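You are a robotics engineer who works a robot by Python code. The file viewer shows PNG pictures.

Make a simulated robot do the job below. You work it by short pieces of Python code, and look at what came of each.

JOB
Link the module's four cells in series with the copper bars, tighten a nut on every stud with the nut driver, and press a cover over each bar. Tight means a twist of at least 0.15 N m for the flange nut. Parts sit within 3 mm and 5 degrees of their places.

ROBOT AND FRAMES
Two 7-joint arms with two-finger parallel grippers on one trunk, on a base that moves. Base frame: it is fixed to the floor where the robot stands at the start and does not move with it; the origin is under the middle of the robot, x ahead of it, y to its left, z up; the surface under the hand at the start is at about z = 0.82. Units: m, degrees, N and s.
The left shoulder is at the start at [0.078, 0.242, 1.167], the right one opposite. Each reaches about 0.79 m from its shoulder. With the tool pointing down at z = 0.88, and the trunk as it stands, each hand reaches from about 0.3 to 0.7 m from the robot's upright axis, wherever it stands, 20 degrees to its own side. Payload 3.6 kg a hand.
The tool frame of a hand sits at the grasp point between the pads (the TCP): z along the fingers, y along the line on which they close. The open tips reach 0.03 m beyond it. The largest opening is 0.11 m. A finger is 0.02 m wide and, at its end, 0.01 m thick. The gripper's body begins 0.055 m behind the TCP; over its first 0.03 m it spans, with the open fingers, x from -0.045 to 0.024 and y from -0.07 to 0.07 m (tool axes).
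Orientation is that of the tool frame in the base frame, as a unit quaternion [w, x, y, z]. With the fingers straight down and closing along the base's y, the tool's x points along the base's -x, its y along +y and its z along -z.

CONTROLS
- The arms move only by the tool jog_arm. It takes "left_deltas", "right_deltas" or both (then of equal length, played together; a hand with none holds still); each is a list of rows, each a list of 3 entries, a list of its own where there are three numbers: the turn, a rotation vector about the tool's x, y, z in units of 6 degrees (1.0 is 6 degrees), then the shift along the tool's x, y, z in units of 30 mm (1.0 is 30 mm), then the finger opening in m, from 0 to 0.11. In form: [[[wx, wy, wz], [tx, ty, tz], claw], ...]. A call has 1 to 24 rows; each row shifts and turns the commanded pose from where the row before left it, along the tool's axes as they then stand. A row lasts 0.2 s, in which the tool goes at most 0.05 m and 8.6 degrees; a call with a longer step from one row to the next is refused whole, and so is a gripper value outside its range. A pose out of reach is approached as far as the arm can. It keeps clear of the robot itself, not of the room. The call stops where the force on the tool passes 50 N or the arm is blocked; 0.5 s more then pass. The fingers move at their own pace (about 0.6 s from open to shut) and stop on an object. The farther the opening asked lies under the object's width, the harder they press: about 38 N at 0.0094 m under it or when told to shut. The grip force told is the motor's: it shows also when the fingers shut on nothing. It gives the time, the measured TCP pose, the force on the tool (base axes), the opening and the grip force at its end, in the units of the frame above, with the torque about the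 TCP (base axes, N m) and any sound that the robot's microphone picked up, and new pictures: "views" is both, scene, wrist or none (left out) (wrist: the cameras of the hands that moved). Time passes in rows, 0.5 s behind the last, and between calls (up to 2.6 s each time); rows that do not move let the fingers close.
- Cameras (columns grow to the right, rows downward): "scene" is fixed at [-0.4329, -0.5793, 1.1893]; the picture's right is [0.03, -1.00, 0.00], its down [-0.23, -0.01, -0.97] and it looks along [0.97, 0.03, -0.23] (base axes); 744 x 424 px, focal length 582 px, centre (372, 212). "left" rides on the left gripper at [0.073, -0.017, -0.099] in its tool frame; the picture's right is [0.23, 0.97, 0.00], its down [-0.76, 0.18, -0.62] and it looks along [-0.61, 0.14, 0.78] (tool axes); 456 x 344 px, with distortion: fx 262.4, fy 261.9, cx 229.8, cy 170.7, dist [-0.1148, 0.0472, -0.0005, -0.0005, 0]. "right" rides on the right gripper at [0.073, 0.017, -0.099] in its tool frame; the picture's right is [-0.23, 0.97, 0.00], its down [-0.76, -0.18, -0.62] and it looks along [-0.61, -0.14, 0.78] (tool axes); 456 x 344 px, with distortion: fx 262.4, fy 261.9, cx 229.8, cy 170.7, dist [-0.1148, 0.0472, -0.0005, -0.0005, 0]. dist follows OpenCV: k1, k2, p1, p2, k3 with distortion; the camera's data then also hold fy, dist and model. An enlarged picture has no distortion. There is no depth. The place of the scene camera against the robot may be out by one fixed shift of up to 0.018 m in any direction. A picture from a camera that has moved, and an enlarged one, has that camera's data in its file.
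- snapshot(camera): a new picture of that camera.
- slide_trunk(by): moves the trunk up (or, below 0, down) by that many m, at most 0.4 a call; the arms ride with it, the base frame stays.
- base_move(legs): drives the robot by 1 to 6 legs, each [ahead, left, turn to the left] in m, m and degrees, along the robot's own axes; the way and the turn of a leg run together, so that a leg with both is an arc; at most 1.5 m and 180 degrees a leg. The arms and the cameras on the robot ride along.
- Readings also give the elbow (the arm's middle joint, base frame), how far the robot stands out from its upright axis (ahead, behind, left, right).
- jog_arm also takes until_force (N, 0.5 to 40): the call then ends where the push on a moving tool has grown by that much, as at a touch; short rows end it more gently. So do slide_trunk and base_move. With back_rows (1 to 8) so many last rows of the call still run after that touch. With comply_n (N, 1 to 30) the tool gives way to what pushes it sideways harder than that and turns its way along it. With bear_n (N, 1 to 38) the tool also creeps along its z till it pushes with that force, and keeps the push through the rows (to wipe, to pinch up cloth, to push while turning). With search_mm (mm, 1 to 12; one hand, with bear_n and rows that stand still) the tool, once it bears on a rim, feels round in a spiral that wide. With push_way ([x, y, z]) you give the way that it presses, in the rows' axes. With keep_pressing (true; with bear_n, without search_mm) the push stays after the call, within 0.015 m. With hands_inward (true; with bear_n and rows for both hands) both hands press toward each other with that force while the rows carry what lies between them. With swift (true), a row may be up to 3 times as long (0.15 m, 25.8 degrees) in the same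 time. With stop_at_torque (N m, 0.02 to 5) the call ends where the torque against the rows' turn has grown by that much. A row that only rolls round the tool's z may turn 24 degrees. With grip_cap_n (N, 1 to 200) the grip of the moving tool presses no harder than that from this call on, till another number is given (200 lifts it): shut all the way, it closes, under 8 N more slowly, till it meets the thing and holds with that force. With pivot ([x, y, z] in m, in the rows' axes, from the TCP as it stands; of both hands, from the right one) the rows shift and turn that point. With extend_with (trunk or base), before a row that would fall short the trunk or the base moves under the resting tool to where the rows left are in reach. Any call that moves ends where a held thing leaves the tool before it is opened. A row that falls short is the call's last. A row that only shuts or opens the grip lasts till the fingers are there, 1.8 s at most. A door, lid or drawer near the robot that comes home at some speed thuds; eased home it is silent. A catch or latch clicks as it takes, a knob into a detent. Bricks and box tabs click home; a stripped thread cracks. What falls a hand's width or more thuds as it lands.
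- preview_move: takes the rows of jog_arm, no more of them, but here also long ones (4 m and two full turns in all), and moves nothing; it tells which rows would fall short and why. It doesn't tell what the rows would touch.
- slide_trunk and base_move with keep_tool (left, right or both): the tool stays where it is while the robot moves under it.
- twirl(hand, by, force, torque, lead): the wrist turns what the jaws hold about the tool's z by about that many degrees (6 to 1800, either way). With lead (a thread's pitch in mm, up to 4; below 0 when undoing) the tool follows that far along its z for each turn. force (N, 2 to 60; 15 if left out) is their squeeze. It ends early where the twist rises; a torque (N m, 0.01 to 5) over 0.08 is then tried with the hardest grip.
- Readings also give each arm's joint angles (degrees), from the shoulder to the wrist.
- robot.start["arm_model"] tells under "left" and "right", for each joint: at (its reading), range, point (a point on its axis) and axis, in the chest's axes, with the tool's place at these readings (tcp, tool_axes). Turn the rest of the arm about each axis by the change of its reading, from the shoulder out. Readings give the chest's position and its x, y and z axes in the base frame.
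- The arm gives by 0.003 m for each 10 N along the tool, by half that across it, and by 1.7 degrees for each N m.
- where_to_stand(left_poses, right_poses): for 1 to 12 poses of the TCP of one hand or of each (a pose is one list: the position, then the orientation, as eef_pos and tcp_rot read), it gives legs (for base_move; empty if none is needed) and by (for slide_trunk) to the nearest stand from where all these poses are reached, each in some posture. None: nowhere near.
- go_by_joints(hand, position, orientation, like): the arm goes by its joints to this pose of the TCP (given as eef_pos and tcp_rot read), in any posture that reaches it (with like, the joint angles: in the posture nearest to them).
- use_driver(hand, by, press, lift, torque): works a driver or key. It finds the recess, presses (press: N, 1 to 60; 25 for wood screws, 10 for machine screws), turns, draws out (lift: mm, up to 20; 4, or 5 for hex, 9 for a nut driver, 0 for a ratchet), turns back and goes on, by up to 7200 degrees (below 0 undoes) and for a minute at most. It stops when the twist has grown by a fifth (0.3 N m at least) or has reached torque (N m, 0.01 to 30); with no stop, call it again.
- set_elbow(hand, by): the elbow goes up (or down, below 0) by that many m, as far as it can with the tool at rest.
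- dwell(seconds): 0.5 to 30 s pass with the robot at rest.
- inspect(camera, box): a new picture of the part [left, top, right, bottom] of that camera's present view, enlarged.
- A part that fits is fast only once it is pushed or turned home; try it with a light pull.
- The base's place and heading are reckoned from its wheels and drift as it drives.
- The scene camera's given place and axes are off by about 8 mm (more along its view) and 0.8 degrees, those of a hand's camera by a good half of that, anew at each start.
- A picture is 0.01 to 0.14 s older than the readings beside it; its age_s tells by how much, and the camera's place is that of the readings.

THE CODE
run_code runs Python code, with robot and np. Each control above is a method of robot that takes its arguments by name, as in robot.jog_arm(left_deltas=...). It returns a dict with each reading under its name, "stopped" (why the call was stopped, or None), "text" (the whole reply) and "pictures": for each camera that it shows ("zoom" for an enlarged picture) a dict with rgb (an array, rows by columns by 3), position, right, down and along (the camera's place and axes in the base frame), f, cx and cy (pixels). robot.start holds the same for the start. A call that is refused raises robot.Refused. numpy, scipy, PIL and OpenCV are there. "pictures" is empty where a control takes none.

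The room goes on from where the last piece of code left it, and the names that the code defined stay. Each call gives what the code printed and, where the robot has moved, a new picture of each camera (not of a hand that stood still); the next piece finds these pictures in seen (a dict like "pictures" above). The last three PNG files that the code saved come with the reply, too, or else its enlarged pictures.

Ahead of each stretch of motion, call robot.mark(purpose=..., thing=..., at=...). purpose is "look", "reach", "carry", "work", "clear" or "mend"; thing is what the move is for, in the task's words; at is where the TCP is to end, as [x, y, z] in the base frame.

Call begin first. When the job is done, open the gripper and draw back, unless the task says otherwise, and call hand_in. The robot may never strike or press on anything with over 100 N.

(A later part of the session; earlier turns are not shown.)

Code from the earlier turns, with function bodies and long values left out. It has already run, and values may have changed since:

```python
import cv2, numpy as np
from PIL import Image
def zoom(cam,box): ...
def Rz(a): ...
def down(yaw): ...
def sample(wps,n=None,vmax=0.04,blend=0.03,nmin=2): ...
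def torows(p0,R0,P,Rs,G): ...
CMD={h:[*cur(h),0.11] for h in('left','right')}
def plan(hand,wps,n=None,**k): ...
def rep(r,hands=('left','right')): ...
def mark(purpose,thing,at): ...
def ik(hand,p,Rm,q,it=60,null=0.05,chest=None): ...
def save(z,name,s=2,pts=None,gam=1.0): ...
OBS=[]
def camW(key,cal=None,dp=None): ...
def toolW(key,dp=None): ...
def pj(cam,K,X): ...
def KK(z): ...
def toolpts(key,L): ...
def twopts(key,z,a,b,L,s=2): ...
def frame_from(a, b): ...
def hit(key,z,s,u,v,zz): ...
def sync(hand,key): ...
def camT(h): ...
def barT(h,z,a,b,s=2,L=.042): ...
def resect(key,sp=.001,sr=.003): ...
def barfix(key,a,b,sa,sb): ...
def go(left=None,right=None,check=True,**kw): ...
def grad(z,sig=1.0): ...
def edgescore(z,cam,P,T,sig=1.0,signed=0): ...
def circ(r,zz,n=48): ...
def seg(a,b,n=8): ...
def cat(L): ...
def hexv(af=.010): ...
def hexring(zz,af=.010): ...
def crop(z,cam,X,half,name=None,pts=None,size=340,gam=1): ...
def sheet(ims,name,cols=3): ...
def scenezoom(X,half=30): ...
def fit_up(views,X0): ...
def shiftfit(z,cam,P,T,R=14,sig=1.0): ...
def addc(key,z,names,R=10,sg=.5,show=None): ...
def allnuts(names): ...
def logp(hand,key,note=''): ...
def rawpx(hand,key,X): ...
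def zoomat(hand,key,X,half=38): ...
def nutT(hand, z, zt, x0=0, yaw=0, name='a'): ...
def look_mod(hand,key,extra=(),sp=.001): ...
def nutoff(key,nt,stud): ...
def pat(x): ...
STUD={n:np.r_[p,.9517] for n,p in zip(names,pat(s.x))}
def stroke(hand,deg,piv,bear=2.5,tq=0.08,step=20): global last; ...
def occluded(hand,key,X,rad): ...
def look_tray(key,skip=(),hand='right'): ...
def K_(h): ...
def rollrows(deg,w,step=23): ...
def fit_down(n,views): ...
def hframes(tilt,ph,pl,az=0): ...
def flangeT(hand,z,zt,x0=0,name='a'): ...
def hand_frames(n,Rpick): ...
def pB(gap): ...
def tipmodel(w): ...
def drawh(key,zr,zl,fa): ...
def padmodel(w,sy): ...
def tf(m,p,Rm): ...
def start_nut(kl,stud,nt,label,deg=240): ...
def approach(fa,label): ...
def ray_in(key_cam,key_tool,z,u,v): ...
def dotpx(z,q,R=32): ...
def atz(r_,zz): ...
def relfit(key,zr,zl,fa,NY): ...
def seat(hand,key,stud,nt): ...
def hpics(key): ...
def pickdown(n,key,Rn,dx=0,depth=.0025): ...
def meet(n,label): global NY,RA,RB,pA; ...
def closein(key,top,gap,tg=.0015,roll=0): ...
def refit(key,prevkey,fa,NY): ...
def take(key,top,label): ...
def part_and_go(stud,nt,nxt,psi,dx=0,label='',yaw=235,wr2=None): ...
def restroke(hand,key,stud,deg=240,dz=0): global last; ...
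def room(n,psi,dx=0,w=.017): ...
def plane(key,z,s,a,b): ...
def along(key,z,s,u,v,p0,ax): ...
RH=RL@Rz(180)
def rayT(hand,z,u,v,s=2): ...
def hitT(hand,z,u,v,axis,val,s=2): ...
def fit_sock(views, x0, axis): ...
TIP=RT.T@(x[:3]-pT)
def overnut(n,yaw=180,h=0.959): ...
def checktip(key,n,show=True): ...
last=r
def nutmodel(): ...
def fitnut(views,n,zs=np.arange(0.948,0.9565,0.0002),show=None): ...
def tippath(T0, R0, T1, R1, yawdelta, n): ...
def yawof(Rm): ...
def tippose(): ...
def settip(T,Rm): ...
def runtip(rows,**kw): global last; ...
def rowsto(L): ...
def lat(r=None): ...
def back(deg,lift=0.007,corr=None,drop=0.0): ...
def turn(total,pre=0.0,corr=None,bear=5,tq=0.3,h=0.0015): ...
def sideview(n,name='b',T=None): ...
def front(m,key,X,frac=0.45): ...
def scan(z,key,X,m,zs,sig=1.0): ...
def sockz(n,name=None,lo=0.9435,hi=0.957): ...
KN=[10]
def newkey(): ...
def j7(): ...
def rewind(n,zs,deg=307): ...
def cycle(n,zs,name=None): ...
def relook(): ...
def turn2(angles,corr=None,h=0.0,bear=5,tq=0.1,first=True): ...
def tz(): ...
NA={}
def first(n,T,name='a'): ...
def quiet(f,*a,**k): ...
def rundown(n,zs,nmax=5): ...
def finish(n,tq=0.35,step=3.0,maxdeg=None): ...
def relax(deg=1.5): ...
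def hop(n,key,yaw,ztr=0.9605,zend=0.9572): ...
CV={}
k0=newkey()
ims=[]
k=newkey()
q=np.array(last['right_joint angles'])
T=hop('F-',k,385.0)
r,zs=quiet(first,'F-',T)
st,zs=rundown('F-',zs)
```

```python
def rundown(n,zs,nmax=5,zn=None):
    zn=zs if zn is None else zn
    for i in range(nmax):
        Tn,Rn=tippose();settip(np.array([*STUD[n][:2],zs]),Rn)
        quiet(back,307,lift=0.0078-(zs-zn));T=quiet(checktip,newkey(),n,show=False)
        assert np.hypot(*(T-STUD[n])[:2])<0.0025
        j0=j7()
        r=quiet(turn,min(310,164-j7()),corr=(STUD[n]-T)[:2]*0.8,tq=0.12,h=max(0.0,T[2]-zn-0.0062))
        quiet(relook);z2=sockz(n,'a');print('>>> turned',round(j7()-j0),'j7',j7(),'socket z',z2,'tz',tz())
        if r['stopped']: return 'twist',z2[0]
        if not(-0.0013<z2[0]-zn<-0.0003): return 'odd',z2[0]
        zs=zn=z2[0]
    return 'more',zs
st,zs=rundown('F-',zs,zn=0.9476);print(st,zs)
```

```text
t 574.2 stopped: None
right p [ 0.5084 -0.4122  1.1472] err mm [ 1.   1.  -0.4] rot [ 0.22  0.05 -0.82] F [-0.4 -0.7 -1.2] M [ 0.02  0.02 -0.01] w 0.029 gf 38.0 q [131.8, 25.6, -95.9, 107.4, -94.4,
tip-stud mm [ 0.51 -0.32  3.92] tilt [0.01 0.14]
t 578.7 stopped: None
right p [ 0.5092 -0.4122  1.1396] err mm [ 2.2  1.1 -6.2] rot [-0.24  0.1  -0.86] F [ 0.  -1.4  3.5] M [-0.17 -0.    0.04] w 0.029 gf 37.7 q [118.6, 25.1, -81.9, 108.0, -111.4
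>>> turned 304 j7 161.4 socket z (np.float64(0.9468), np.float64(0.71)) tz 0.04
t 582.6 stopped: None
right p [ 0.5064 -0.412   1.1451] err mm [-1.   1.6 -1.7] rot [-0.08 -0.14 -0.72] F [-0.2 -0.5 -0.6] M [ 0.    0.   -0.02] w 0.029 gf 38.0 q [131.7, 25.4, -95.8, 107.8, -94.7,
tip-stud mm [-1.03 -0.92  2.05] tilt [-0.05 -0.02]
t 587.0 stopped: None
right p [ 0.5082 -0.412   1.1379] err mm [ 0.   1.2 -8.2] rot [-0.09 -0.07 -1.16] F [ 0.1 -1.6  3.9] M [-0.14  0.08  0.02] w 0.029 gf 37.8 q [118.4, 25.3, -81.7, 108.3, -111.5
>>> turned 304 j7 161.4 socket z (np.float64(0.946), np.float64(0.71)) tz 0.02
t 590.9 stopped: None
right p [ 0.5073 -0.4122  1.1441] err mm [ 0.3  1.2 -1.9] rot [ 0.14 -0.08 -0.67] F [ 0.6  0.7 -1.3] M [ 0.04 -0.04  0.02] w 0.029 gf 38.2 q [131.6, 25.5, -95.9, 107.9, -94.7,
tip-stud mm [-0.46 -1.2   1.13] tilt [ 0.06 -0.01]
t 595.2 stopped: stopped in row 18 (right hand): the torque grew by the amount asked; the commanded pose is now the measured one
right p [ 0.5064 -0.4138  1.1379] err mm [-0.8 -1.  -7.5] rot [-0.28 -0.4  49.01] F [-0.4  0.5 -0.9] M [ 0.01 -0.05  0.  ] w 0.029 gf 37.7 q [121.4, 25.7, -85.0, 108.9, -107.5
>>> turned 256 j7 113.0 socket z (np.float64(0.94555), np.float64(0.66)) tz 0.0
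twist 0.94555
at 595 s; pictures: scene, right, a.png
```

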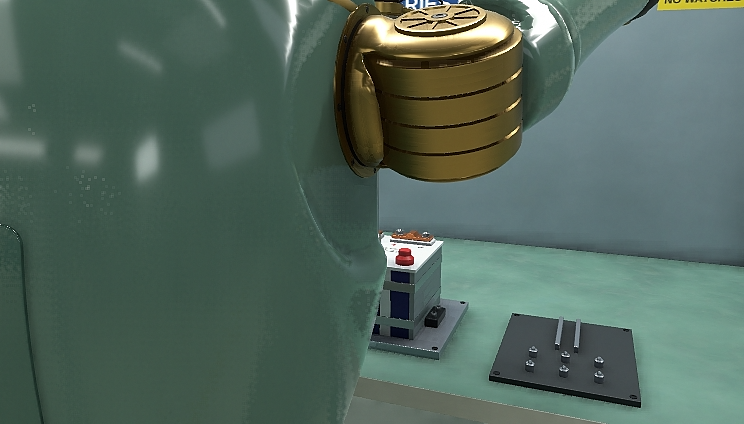

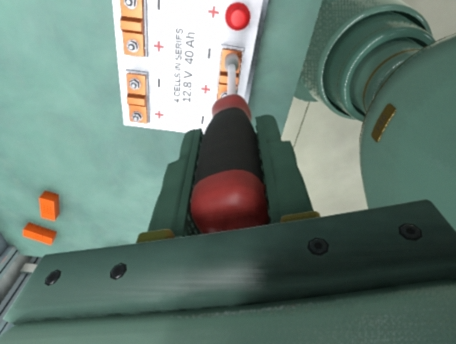

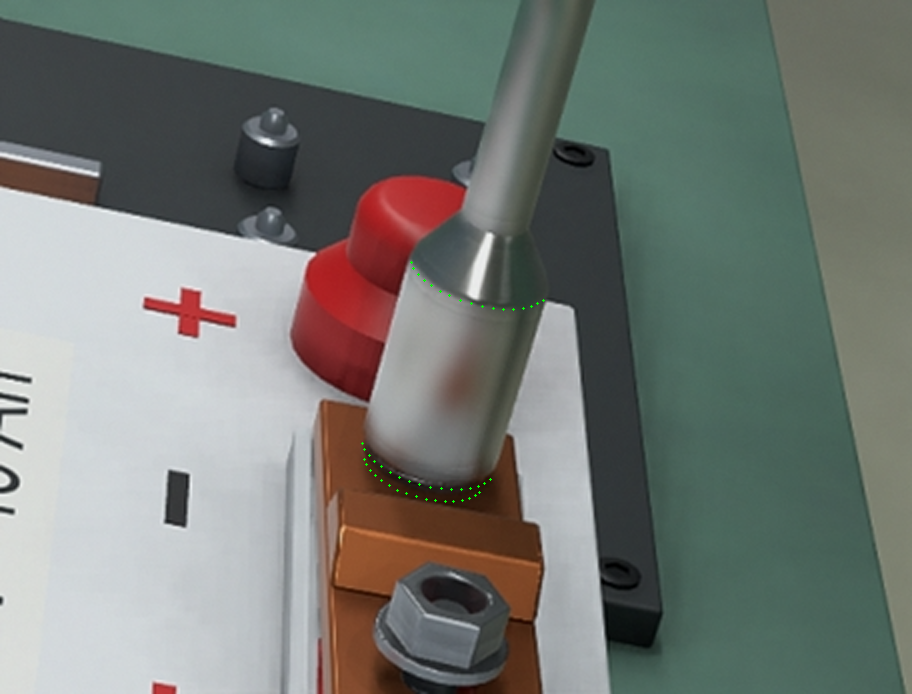

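```python
k0=newkey();T=quiet(checktip,k0,'F-',show=False)
CV['F']=(k0,zoom('right',[4,178,96,248]));save(CV['F'][1],'b',2)
r=finish('F-',tq=0.42,step=3.5)
```

```text
tip-stud mm [ 0.64 -0.01 -5.63] tilt [ 0.51 -0.01]
t 599.9 stopped: None
right p [ 0.5065 -0.4112  1.1368] err mm [ 0.3  2.3 -1.1] rot [-0.36  0.11  0.52] F [ 1.2 -1.5  5.2] M [-0.2  -0.01  0.24] w 0.029 gf 38.2 q [117.8, 25.0, -81.1, 108.6, -112.6
>>> finish turned 50.9 j7 163.9 tz before/after 0.0 0.24 z (np.float64(0.9453), np.float64(0.69))
at 600 s; pictures: scene, right, left, b.png, a.png
```

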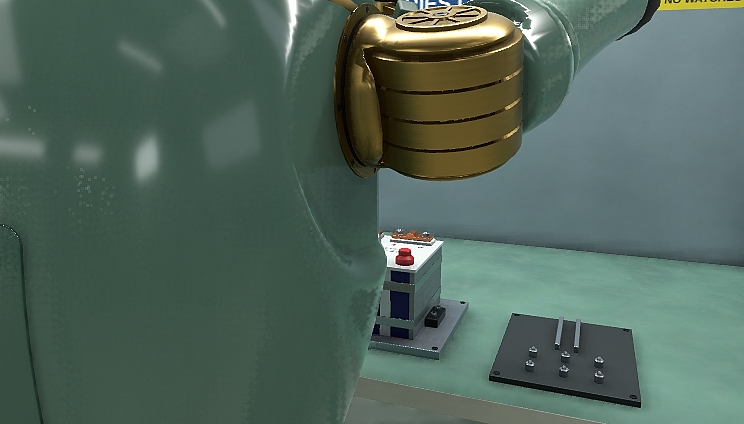

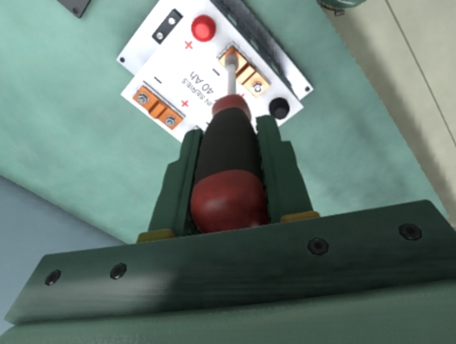

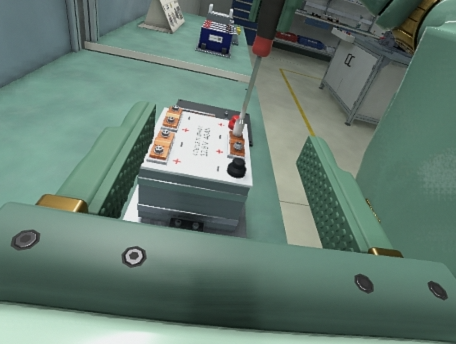

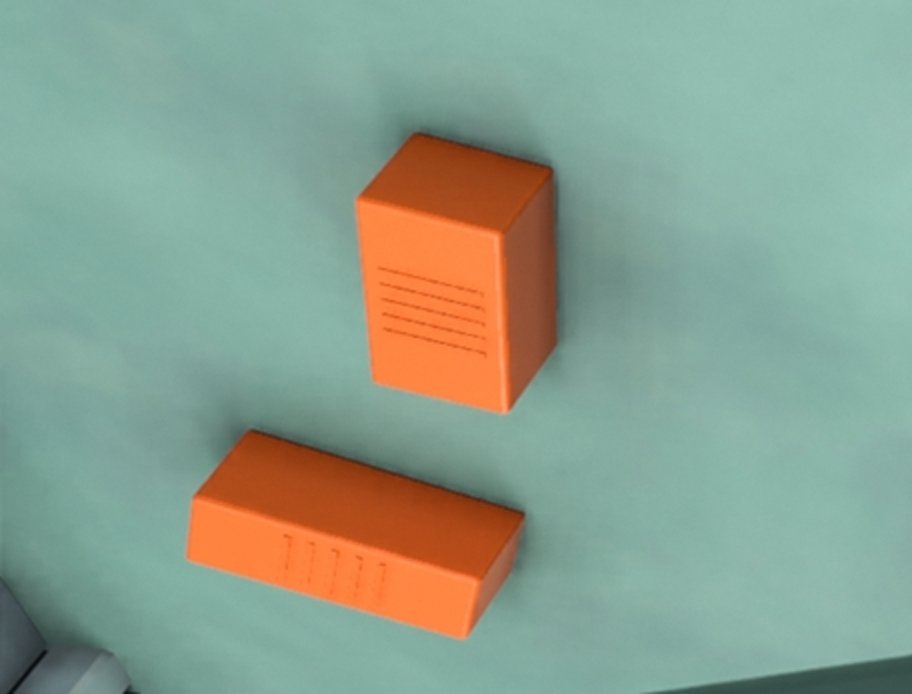

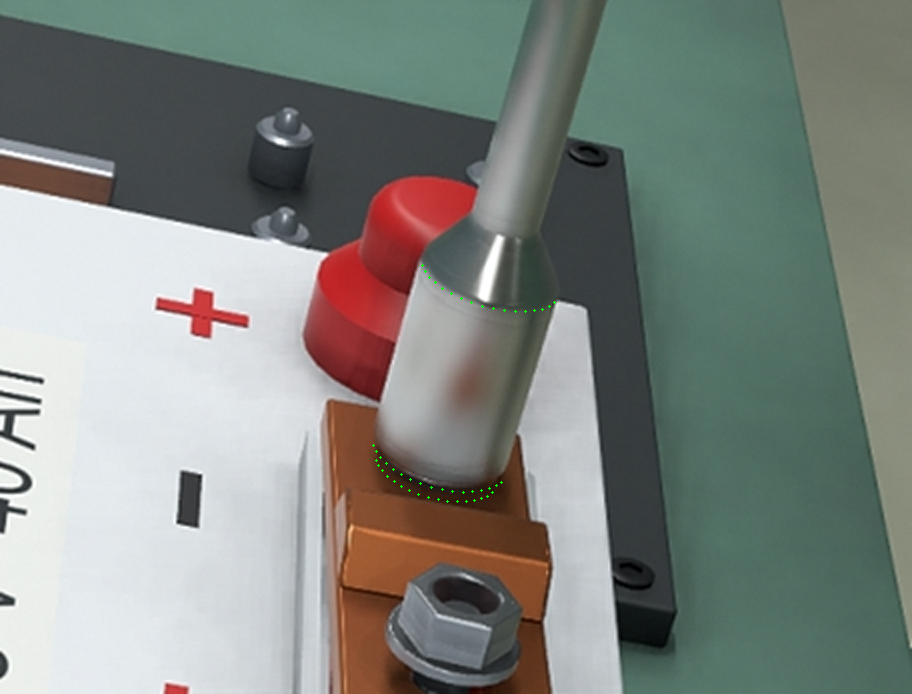

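```python
def extra(n,zs,tq=0.42,backdeg=69):
    Tn,Rn=tippose();settip(np.array([*STUD[n][:2],zs]),Rn)
    T0,Rm=tippose();c=np.r_[lat()*0.00115,0];R1=Rz(2)@Rm
    rows=rowsto([(T0+c*.5+[0,0,.001],R1),(T0+c+[0,0,.0045],R1),(T0+c+[0,0,.008],R1)])+rollrows(-(backdeg-2),0.0,step=23)
    quiet(runtip,rows);T=quiet(checktip,newkey(),n,show=False)
    assert np.hypot(*(T-STUD[n])[:2])<0.0025
    j0=j7()
    r=quiet(turn2,[0,1,2]+[3.2]*13,corr=(STUD[n]-T)[:2]*0.8,h=max(0,T[2]-0.9518),tq=tq,bear=6)
    quiet(relook);print('turned',j7()-j0,tz(),sockz(n,'a'));return r
r=extra('F-',0.9455)
```

```text
t 601.8 stopped: None
right p [ 0.5074 -0.4132  1.1444] err mm [ 1.2  0.9 -1.3] rot [-0.2  -0.05  0.19] F [-0.3  0.5 -2. ] M [ 0.    0.   -0.02] w 0.029 gf 37.9 q [123.3, 25.5, -86.3, 108.0, -105.7
tip-stud mm [ 1.95 -0.43  0.85] tilt [ 0.56 -0.1 ]
t 605.9 stopped: None
right p [ 0.5061 -0.4135  1.1423] err mm [ 1.7  0.2 -2.6] rot [ 0.23 -0.25  0.09] F [-0.8  0.2  5.7] M [-0.04  0.03  0.  ] w 0.029 gf 38.0 q [120.1, 25.8, -82.8, 108.9, -109.6
turned 44.19999999999999 0.0 (np.float64(0.95), np.float64(0.66))
at 606 s; pictures: scene, right, a.png
```

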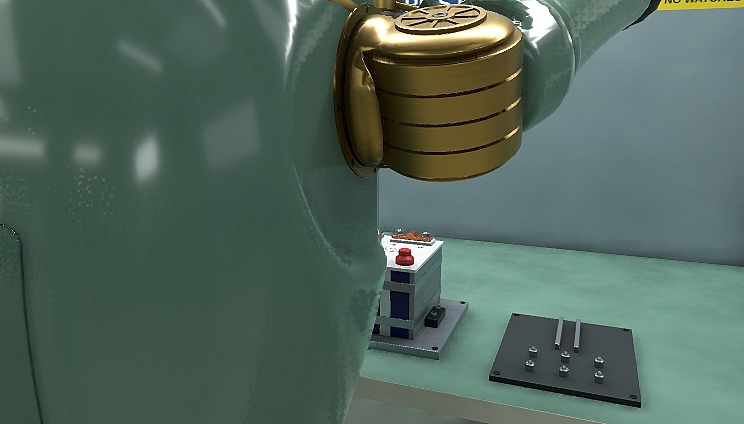

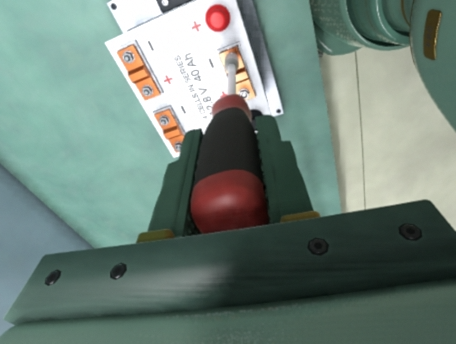

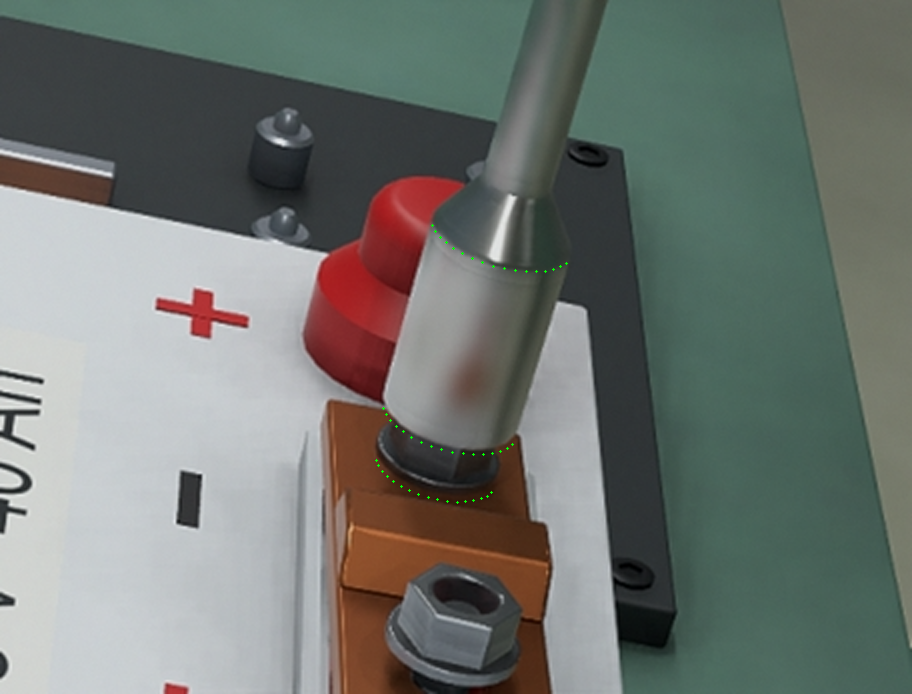

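```python
k=newkey();T=quiet(checktip,k,'F-',show=False);print(yawof(toolW(k)[1]),j7(),len([o for o in OBS if o[0]==k]))
b=zoomat('left','T1l',STUD['F-']-[0,0,.004],16)
def hexside(zt):
    Vx=hexv(0.010);return cat([seg(Vx[i]+[0,0,-0.0005],Vx[i]+[0,0,-0.0045],6) for i in range(6)]+[hexring(-0.0046)])
sc=[]
for a in np.arange(0,60,1.):
    P_,T_=tf(hexside(0),np.array([*STUD['F-'][:2],0.950]),Rz(a))
    c=camW('T1l')[0]-STUD['F-'];c[2]=0;c/=np.linalg.norm(c);kk=((P_-STUD['F-'])@c)>0.001
    sc.append((edgescore(b,camW('T1l'),P_[kk],T_[kk],1.5),a))
sc.sort(reverse=True);print(sc[:4])
P_,T_=tf(hexside(0),np.array([*STUD['F-'][:2],0.950]),Rz(sc[0][1]));kk=((P_-STUD['F-'])@c)>0.001
save(b,'a',2,pj(camW('T1l'),KK(b),np.vstack([P_[kk],circ(.0075,0,40)[0]+T])),gam=.55)
```

```text
tip-stud mm [ 0.57 -0.42 -0.67] tilt [0.68 0.03]
82.55118152820467 140.7 5
[(np.float64(0.393950773549214), np.float64(14.0)), (np.float64(0.3936121652031559), np.float64(13.0)), (np.float64(0.379888935912832), np.float64(12.0)), (np.float64(0.3628716863710645), np.float64(15.0))]
at 606 s; pictures: a.png
```

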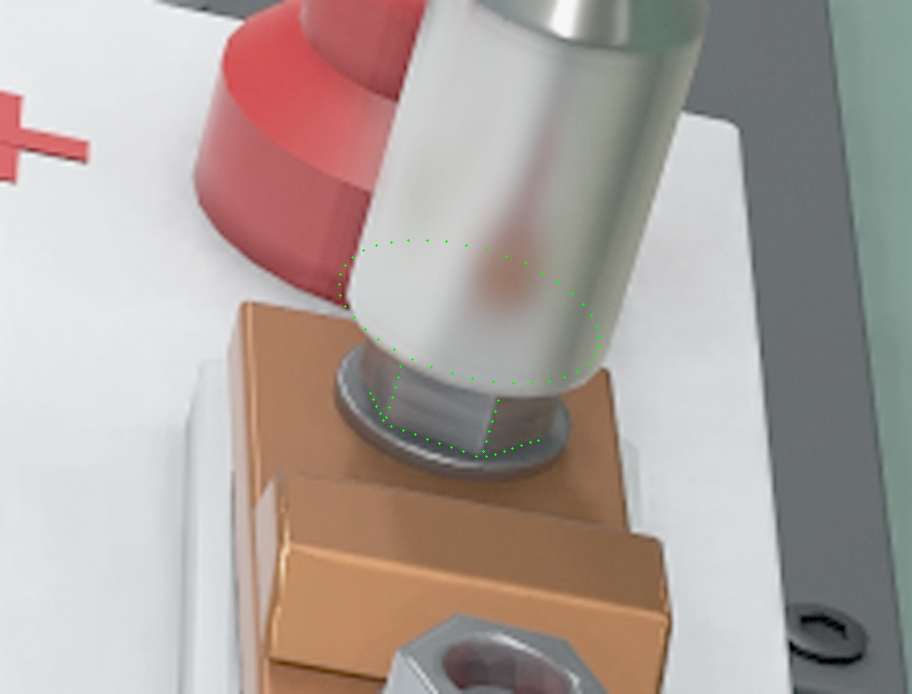

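```python
sync('right',k);T0,Rm=tippose()
mark('mend','nut on stud F-',[*STUD['F-'][:2],0.9457+0.192])
quiet(runtip,rowsto([(T0+[-0.0002,0.0003,0.0022],Rm)])+rollrows(-53,0.0,step=23))
T=quiet(checktip,newkey(),'F-',show=False);print(yawof(toolW('T%d'%KN[0])[1]))
mark('work','nut on stud F-',[*STUD['F-'][:2],0.9457+0.192])
j0=j7();c=(STUD['F-']-T)[:2]+[0.0003,0]
r=quiet(turn2,[0,1,2,3]+[3.4]*12,corr=c*0.8,h=max(0,T[2]-0.9522),tq=0.42,bear=6)
quiet(relook);print('turned',j7()-j0,tz(),sockz('F-','a'))
```

```text
t 607.5 stopped: None
right p [ 0.5059 -0.4136  1.1426] err mm [-0.  -0.2 -2.8] rot [-0.1   0.34 -0.09] F [-1.2  0.2  1.4] M [0.01 0.09 0.01] w 0.029 gf 37.9 q [123.5, 26.0, -86.7, 108.6, -104.7, 1
tip-stud mm [-1.43 -0.67 -0.64] tilt [0.41 0.02]
135.46878189122162
t 612.3 stopped: None
right p [ 0.5072 -0.4121  1.1395] err mm [ 0.3  0.6 -5.9] rot [-0.07  0.42  0.61] F [ 0.3 -0.3  2.8] M [-0.1   0.03  0.34] w 0.029 gf 38.2 q [120.5, 25.5, -83.8, 108.3, -108.8
turned 45.10000000000001 0.34 (np.float64(0.9475), np.float64(0.7))
at 612 s; pictures: scene, right, left, a.png
```

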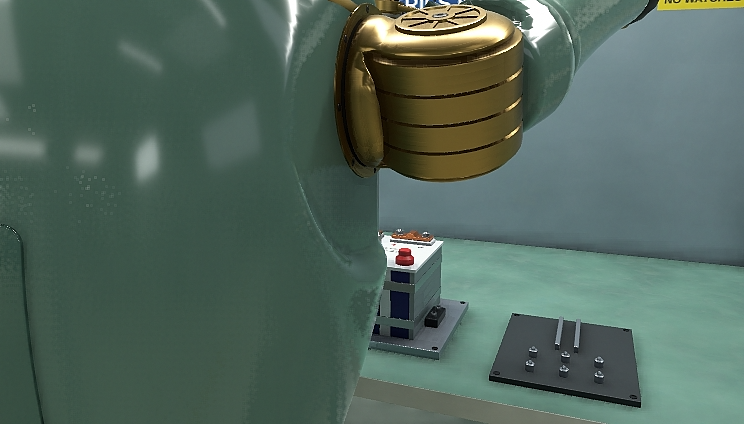

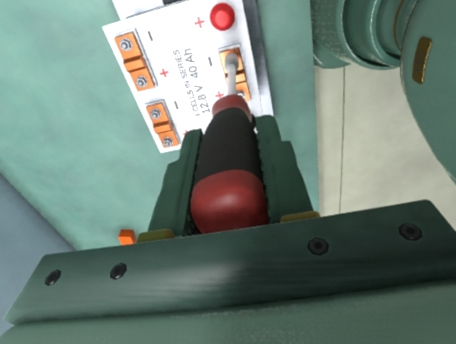

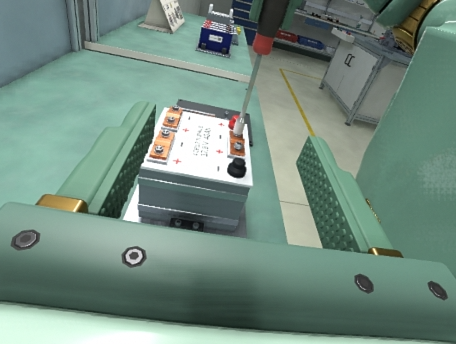

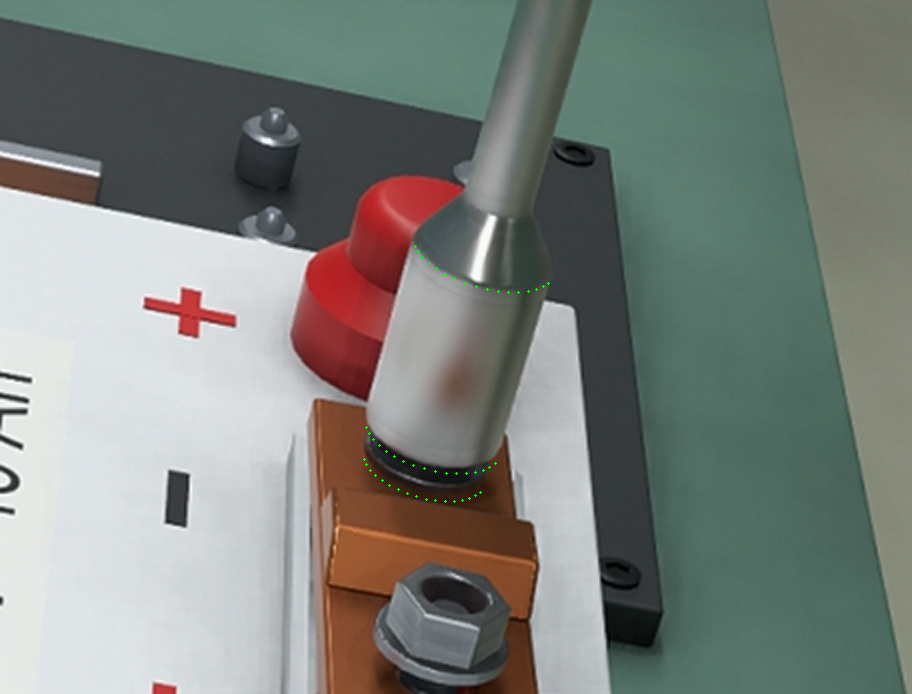

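```python
k=newkey();T=quiet(checktip,k,'F-',show=False)
T=hop('F+',k,384.0,ztr=0.9612,zend=0.9585)
print(j7(),len([o for o in OBS if o[0]=='T%d'%KN[0]]))
assert np.hypot(*(T-STUD['F+'])[:2])<0.003
r,zs=quiet(first,'F+',T);print(j7(),zs)
assert not r['stopped'] and zs<0.9495
st,zs=rundown('F+',zs);print(st,zs)
```

```text
tip-stud mm [ 0.65 -0.25 -3.11] tilt [ 0.43 -0.07]
t 616.6 stopped: None
right p [ 0.5065 -0.37    1.1485] err mm [-1.2  0.5 -2.2] rot [-0.15  0.06 -0.51] F [-0.8  0.9 -0.7] M [ 0.02 -0.02 -0.04] w 0.029 gf 38.0 q [131.3, 17.8, -95.0, 102.1, -93.6,
tip-stud mm [-0.77  0.01  5.06] tilt [-0.08  0.03]
-155.9 5
t 621.1 stopped: None
right p [ 0.5073 -0.3693  1.1417] err mm [-1.   1.5 -7.5] rot [-0.57 -0.05 -0.43] F [ 0.2 -0.6  2. ] M [-0.12 -0.01 -0.05] w 0.029 gf 38.0 q [120.9, 17.5, -84.3, 102.6, -108.2
162.2 0.94855
t 625.0 stopped: None
right p [ 0.5078 -0.3696  1.1475] err mm [ 0.1  1.5 -1.1] rot [-0.14  0.08 -0.46] F [-0.7  0.5 -1.6] M [0.02 0.02 0.  ] w 0.029 gf 38.2 q [131.6, 17.7, -95.5, 102.0, -93.2, 10
tip-stud mm [-0.2  -0.57  4.59] tilt [-0.01 -0.07]
t 629.5 stopped: None
right p [ 0.508  -0.3707  1.1392] err mm [ 0.1  0.3 -7.8] rot [-0.1  -0.24 -0.69] F [ 0.9 -1.3  3.7] M [-0.17  0.04  0.01] w 0.029 gf 37.9 q [121.9, 18.0, -85.6, 103.0, -106.4
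>>> turned 307 j7 163.4 socket z (np.float64(0.94765), np.float64(0.68)) tz 0.01
t 633.4 stopped: None
right p [ 0.5072 -0.3709  1.1453] err mm [-0.3  0.5 -2.4] rot [ 0.17 -0.19 -0.72] F [ 0.  -0.3 -1.4] M [-0.   -0.02 -0.04] w 0.029 gf 38.0 q [131.6, 18.1, -95.7, 102.5, -93.1,
tip-stud mm [ 0.13 -0.75  2.74] tilt [0.04 0.15]
t 637.9 stopped: None
right p [ 0.5061 -0.3704  1.1402] err mm [-1.2  0.7 -6.9] rot [-0.1  -0.4  -0.93] F [ 0.9 -1.5  3.1] M [-0.11 -0.09  0.02] w 0.029 gf 38.3 q [122.2, 18.1, -85.9, 103.4, -106.0
>>> turned 306 j7 163.4 socket z (np.float64(0.94695), np.float64(0.69)) tz 0.02
t 641.6 stopped: None
right p [ 0.5088 -0.3719  1.1457] err mm [ 0.6 -0.9 -1.3] rot [ 0.13  0.39 -0.62] F [-0.  -0.2 -1.3] M [-0.02 -0.01 -0.02] w 0.029 gf 38.1 q [131.5, 18.0, -95.9, 102.3, -92.8,
tip-stud mm [-0.45 -0.97  1.99] tilt [-0.24  0.11]
t 646.1 stopped: None
right p [ 0.5076 -0.3703  1.1388] err mm [-0.9  0.3 -7.6] rot [-0.32  0.02 -0.53] F [ 0.3 -1.5  3.9] M [-0.16 -0.03  0.03] w 0.029 gf 37.8 q [122.3, 17.8, -86.3, 102.9, -105.8
>>> turned 306 j7 163.1 socket z (np.float64(0.946), np.float64(0.69)) tz 0.03
t 650.0 stopped: None
right p [ 0.5079 -0.3714  1.1446] err mm [ 0.  -0.1 -1.4] rot [ 0.19  0.17 -0.56] F [-0.5  0.9 -1.6] M [ 0.01  0.01 -0.02] w 0.029 gf 37.9 q [131.5, 18.0, -95.9, 102.4, -92.9,
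tip-stud mm [ 0.17 -0.83  0.98] tilt [-0.13  0.15]
t 654.4 stopped: stopped in row 19 (right hand): the torque grew by the amount asked; the commanded pose is now the measured one
right p [ 0.5085 -0.3701  1.1386] err mm [ 0.8  0.9 -6.9] rot [-0.09 -0.08 29.39] F [-0.6 -0.  -0.6] M [0.06 0.   0.01] w 0.029 gf 38.0 q [123.7, 18.2, -88.0, 103.2, -103.5, 1
>>> turned 276 j7 133.7 socket z (np.float64(0.9456), np.float64(0.71)) tz 0.01
twist 0.9456
at 654 s; pictures: scene, right, a.png
```

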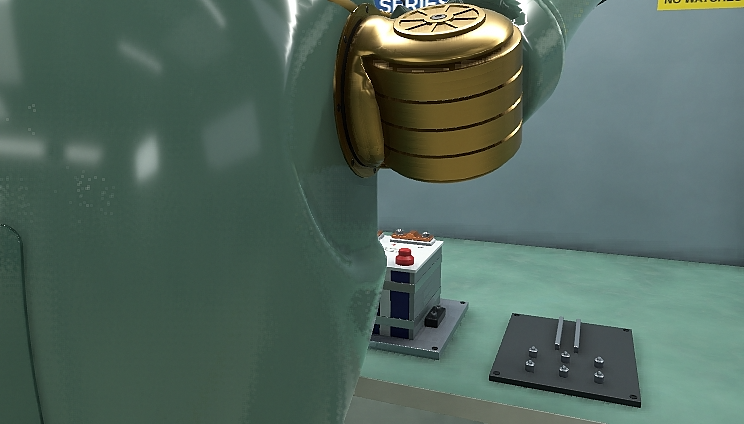

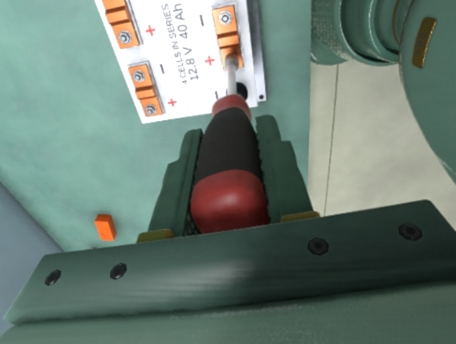

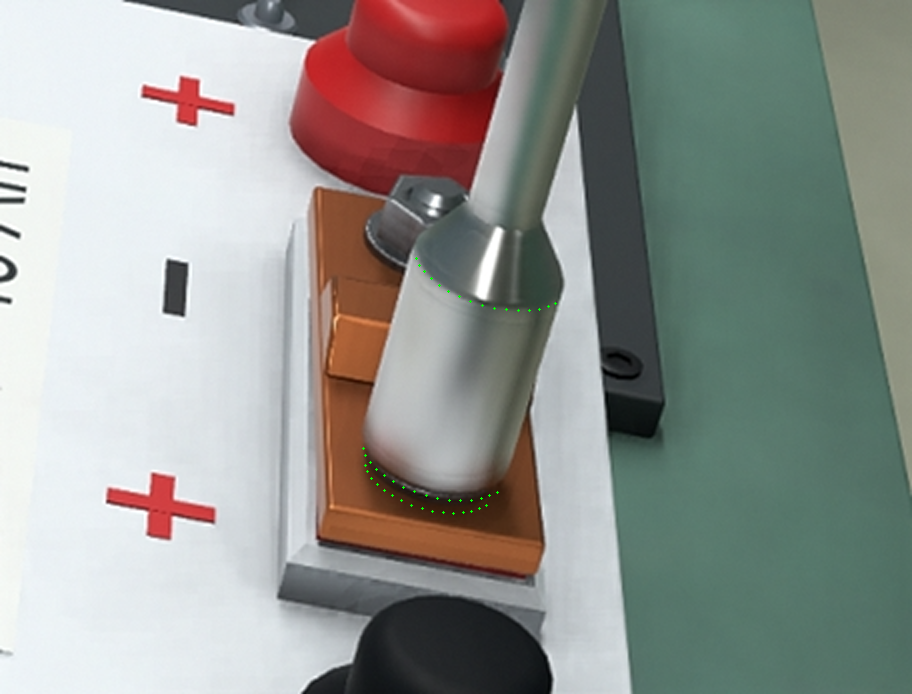

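```python
def nutangle(n,name=None):
    b=zoomat('left','T1l',STUD[n]-[0,0,.004],16);sc=[]
    c=camW('T1l')[0]-STUD[n];c[2]=0;c/=np.linalg.norm(c)
    for a in np.arange(0,60,1.):
        P_,T_=tf(hexside(0),np.array([*STUD[n][:2],0.950]),Rz(a));kk=((P_-STUD[n])@c)>0.001
        sc.append((edgescore(b,camW('T1l'),P_[kk],T_[kk],1.5),a))
    sc.sort(reverse=True)
    if name:
        P_,T_=tf(hexside(0),np.array([*STUD[n][:2],0.950]),Rz(sc[0][1]));kk=((P_-STUD[n])@c)>0.001
        save(b,name,2,pj(camW('T1l'),KK(b),P_[kk]),gam=.55)
    return sc[0][1]
Tn,Rn=tippose();settip(np.array([*STUD['F+'][:2],0.9456]),Rn)
quiet(back,132,lift=0.0085);k=newkey();T=quiet(checktip,k,'F+',show=False);quiet(relook)
ya=yawof(toolW(k)[1]);na=nutangle('F+','b');pre=(na+1.5-ya+30)%60-30;print(ya,na,pre)
assert abs(pre)<8 and np.hypot(*(T-STUD['F+'])[:2])<0.0025
T0,Rm=tippose();c=np.r_[(STUD['F+']-T)[:2]*0.9,0];j0=j7()
rows=rowsto([(T0+c+[0,0,-max(0,T[2]-0.9522)],Rz(pre)@Rm)])+[[[0,0,a/6],[0,0,0],0.0] for a in [0,0,1,2,3]+[4.2]*17]
r=quiet(runtip,rows,bear_n=6,stop_at_torque=0.42)
quiet(relook);print('turned',j7()-j0,tz(),sockz('F+','a'))
```

```text
t 656.8 stopped: None
right p [ 0.5085 -0.3706  1.1469] err mm [ 0.4 -0.5  0.6] rot [ 0.03 -0.06 -0.17] F [ 0.3  0.2 -1.2] M [-0.    0.01  0.01] w 0.029 gf 38.0 q [129.3, 18.0, -93.1, 102.2, -96.3,
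tip-stud mm [0.76 0.11 2.99] tilt [ 0.13 -0.05]
225.68431474261746 41.0 -3.1843147426174596
t 662.0 stopped: None
right p [ 0.5078 -0.37    1.1385] err mm [ 0.7  0.6 -5.3] rot [-0.08 -0.12  0.06] F [ 0.9 -0.1  5.1] M [-0.01 -0.1   0.13] w 0.029 gf 37.8 q [126.2, 18.1, -90.6, 103.1, -100.3
turned 81.2 0.13 (np.float64(0.94655), np.float64(0.68))
at 662 s; pictures: scene, right, b.png, a.png
```

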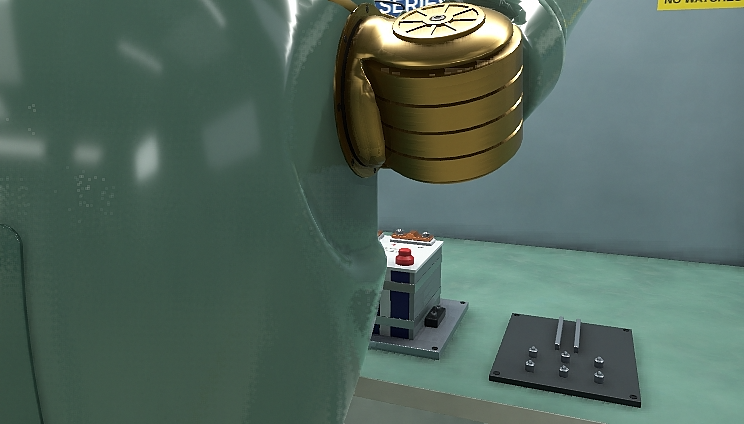

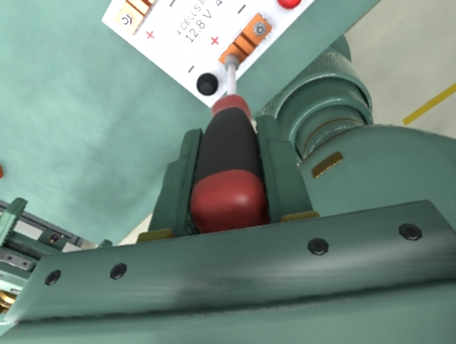

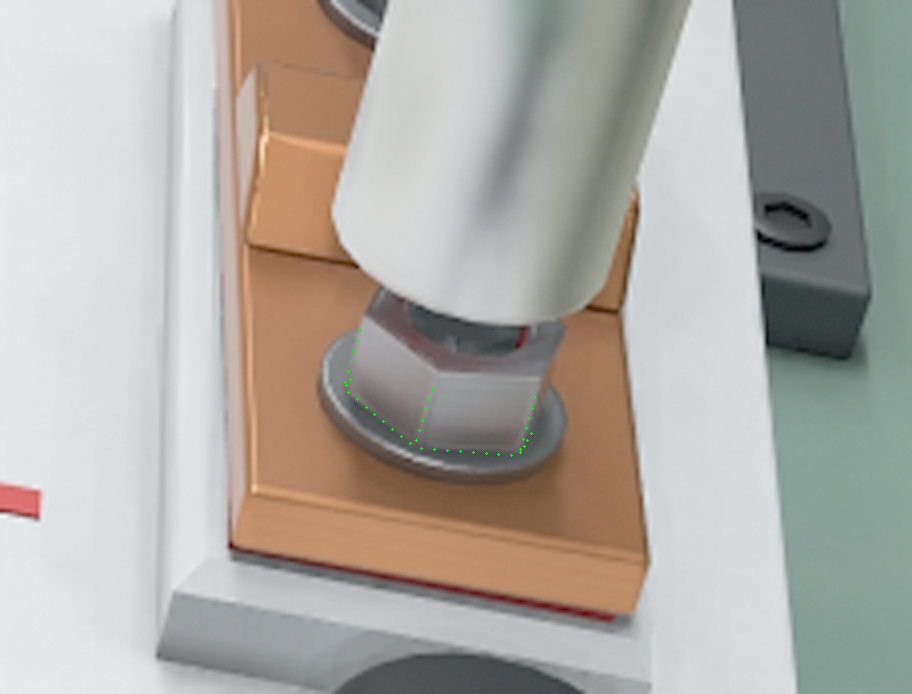

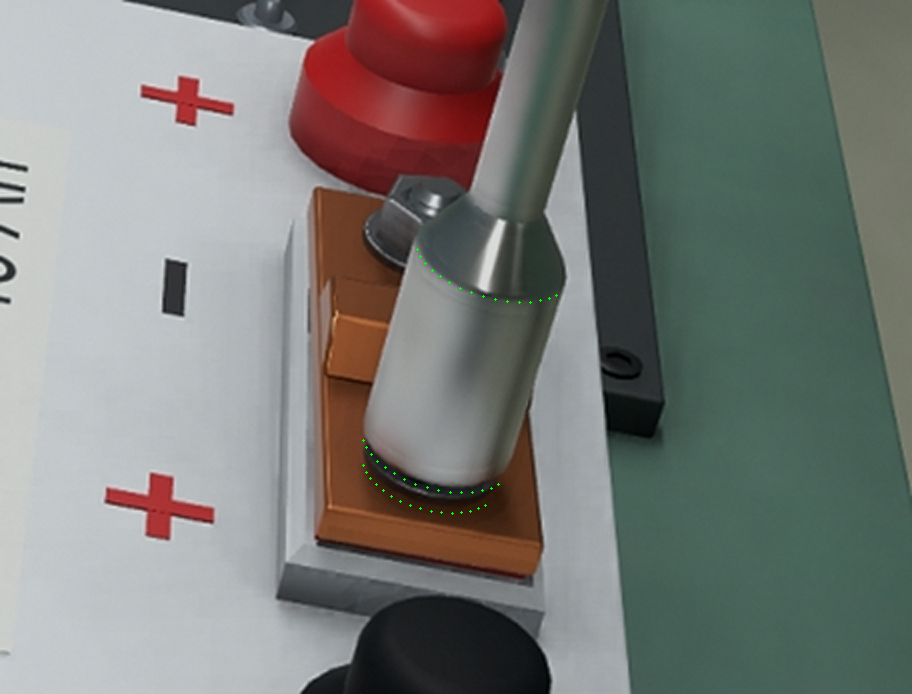

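```python
r=finish('F+',tq=0.32,step=3.3,maxdeg=62)
```

```text
t 668.3 stopped: None
right p [ 0.5073 -0.3704  1.1383] err mm [ 0.7 -0.1 -5.5] rot [-0.22 -0.26  0.79] F [1.9 0.6 7.3] M [ 0.02 -0.03  0.39] w 0.029 gf 37.7 q [123.5, 18.1, -87.6, 103.6, -104.1, 1
>>> finish turned 61.0 j7 143.9 tz before/after 0.13 0.39 z (np.float64(0.94555), np.float64(0.68))
at 668 s; pictures: scene, right, left, a.png
```

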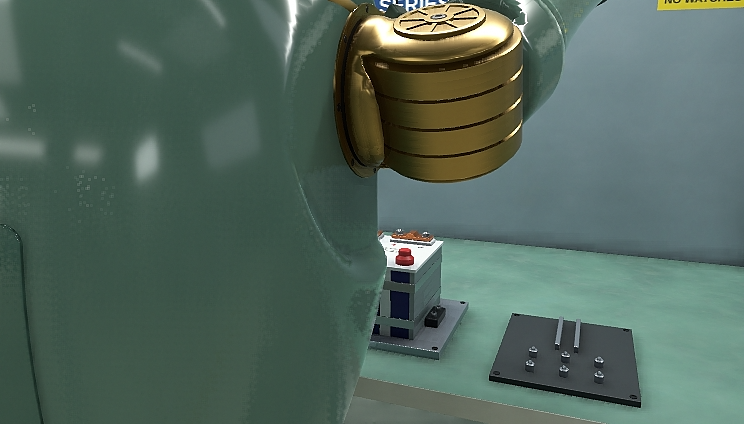

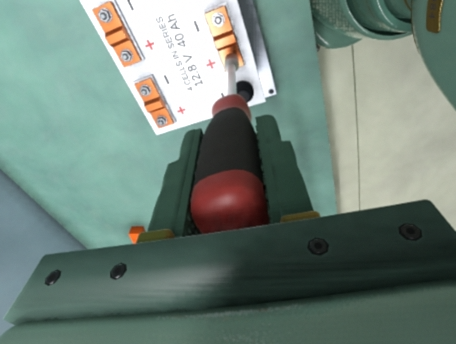

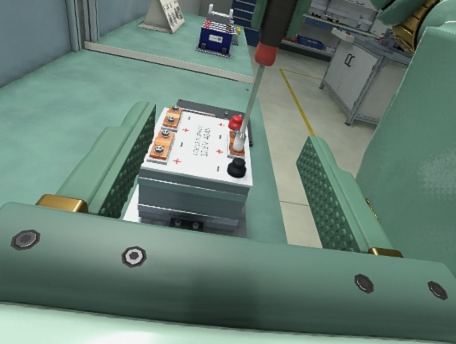

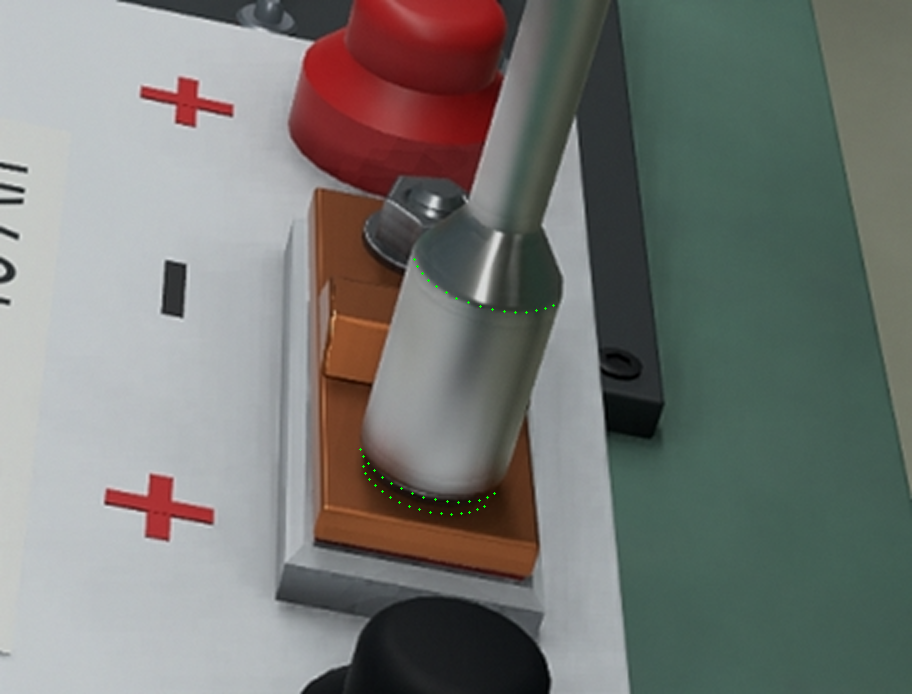

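```python
k=newkey();T=quiet(checktip,k,'F+',show=False);sync('right',k)
T0,R0=tippose();y0=yawof(R0);print(y0)
R1=Rz(2)@R0;c=np.r_[lat()*0.00115,0]
Hg2=np.array([0.5485,-0.2630,1.162])
mark('carry','nut driver',Hg2)
p_a=T0+c*.5+[0,0,.002]-R1@TIP; p_b=T0+c+[0,0,.020]-R1@TIP
rowsR=torows(*CMD['right'][:2],[p_a,(p_a+p_b)/2,p_b],[R1]*3,[0]*3)
P_,Rs_,G_=sample([(p_b,R1,0),(p_b+[0.005,0.015,0.004],Rz(15)@R1,0),(Hg2,down(180),0)],vmax=0.048)
rowsR+=torows(p_b,R1,P_,Rs_,G_)
n=len(rowsR);print(n)
sync('left','T1l')
pl2=np.array([0.5488,-0.2630+0.022,1.110]);pm=pl2+[0,0.055,0]
rowsL,endL=plan('left',[(pm,RH,0.05)],n=8);rowsL=[[[0,0,0],[0,0,0],0.08]]*(n-8)+rowsL
print(robot.preview_move(left_deltas=rowsL,right_deltas=rowsR)['text'])
r=robot.jog_arm(left_deltas=rowsL,right_deltas=rowsR);last=r
CMD['left']=endL;CMD['right']=[Hg2.copy(),down(180),0.0];rep(r)
look_mod('right','U1');look_mod('left','U1l',sp=.0015)
p,Rm=toolW('U1');print('collar',p+Rm@np.array([-.0002,0,0.052]))
for i,n_ in enumerate([('B1','B2'),('B3','B4'),('F+','F-')]):
    z=zoomat('left','U1l',(STUD[n_[0]]+STUD[n_[1]])/2-[0,0,.006],34)
    if z is not None: save(z,'abc'[i],2,gam=.8)
```

```text
tip-stud mm [ 0.62 -0.57 -4.61] tilt [ 0.26 -0.22]
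83.90131452236328
17
every row is in reach
t 672.6 stopped: None
left p [ 0.55   -0.1853  1.1115] err mm [1.2 0.7 1.5] rot [-0.16 -0.08 -0.26] F [0.5 0.1 0.1] M [0.   0.   0.04] w 0.0499 gf 0.0 q [83.8, 69.5, -82.6, 112.9, -17.5, 54.1, -110.7]
right p [ 0.5508 -0.2636  1.16  ] err mm [ 2.3 -0.6 -2. ] rot [ 0.21  0.15 -0.91] F [-0.2 -0.5 -1.3] M [ 0.01 -0.03 -0.03] w 0.029 gf 38.0 q [128.7, -3.7, -94.3, 72.7, -97.5, 113.6, 38.9]
  | left joints allow a turn about the tool's z of: [90.0, -310.0]
  | right joints allow a turn about the tool's z of: [130.0, -210.0]
U1 resect [ 0.5499 -0.2631  1.1599] [ 0.6  0.5 -1.2] [ 0.09 -0.08 -0.31] rms 0.42 n 4
[('p1', [0.1, -0.01], 45), ('p2', [0.01, 0.01], 45), ('m1', [-0.19, 0.04], 26), ('m2', [0.0, -0.03], 26)]
U1 resect [ 0.5499 -0.2631  1.1598] [ 0.6  0.5 -1.2] [ 0.09 -0.08 -0.31] rms 0.42 n 4
true-cmd [ 1.39 -0.06 -2.15] read-true [ 0.89 -0.55  0.15]
U1l resect [ 0.5499 -0.1853  1.1106] [0.7 0.2 0.2] [-0.01 -0.03 -0.05] rms 0.32 n 2
[('p3', [0.11, 0.07], 47), ('p4', [-0.09, -0.04], 44), ('m1', 'area', 54), ('m3', 'area', 74), ('m4', 'area', 87)]
U1l resect [ 0.5499 -0.1853  1.1106] [0.7 0.2 0.2] [-0.01 -0.03 -0.05] rms 0.32 n 2
true-cmd [1.12 0.67 0.62] read-true [ 0.07 -0.01  0.88]
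collar [ 0.5497 -0.2629  1.1078]
at 673 s; pictures: scene, right, left, a.png, b.png, c.png
```

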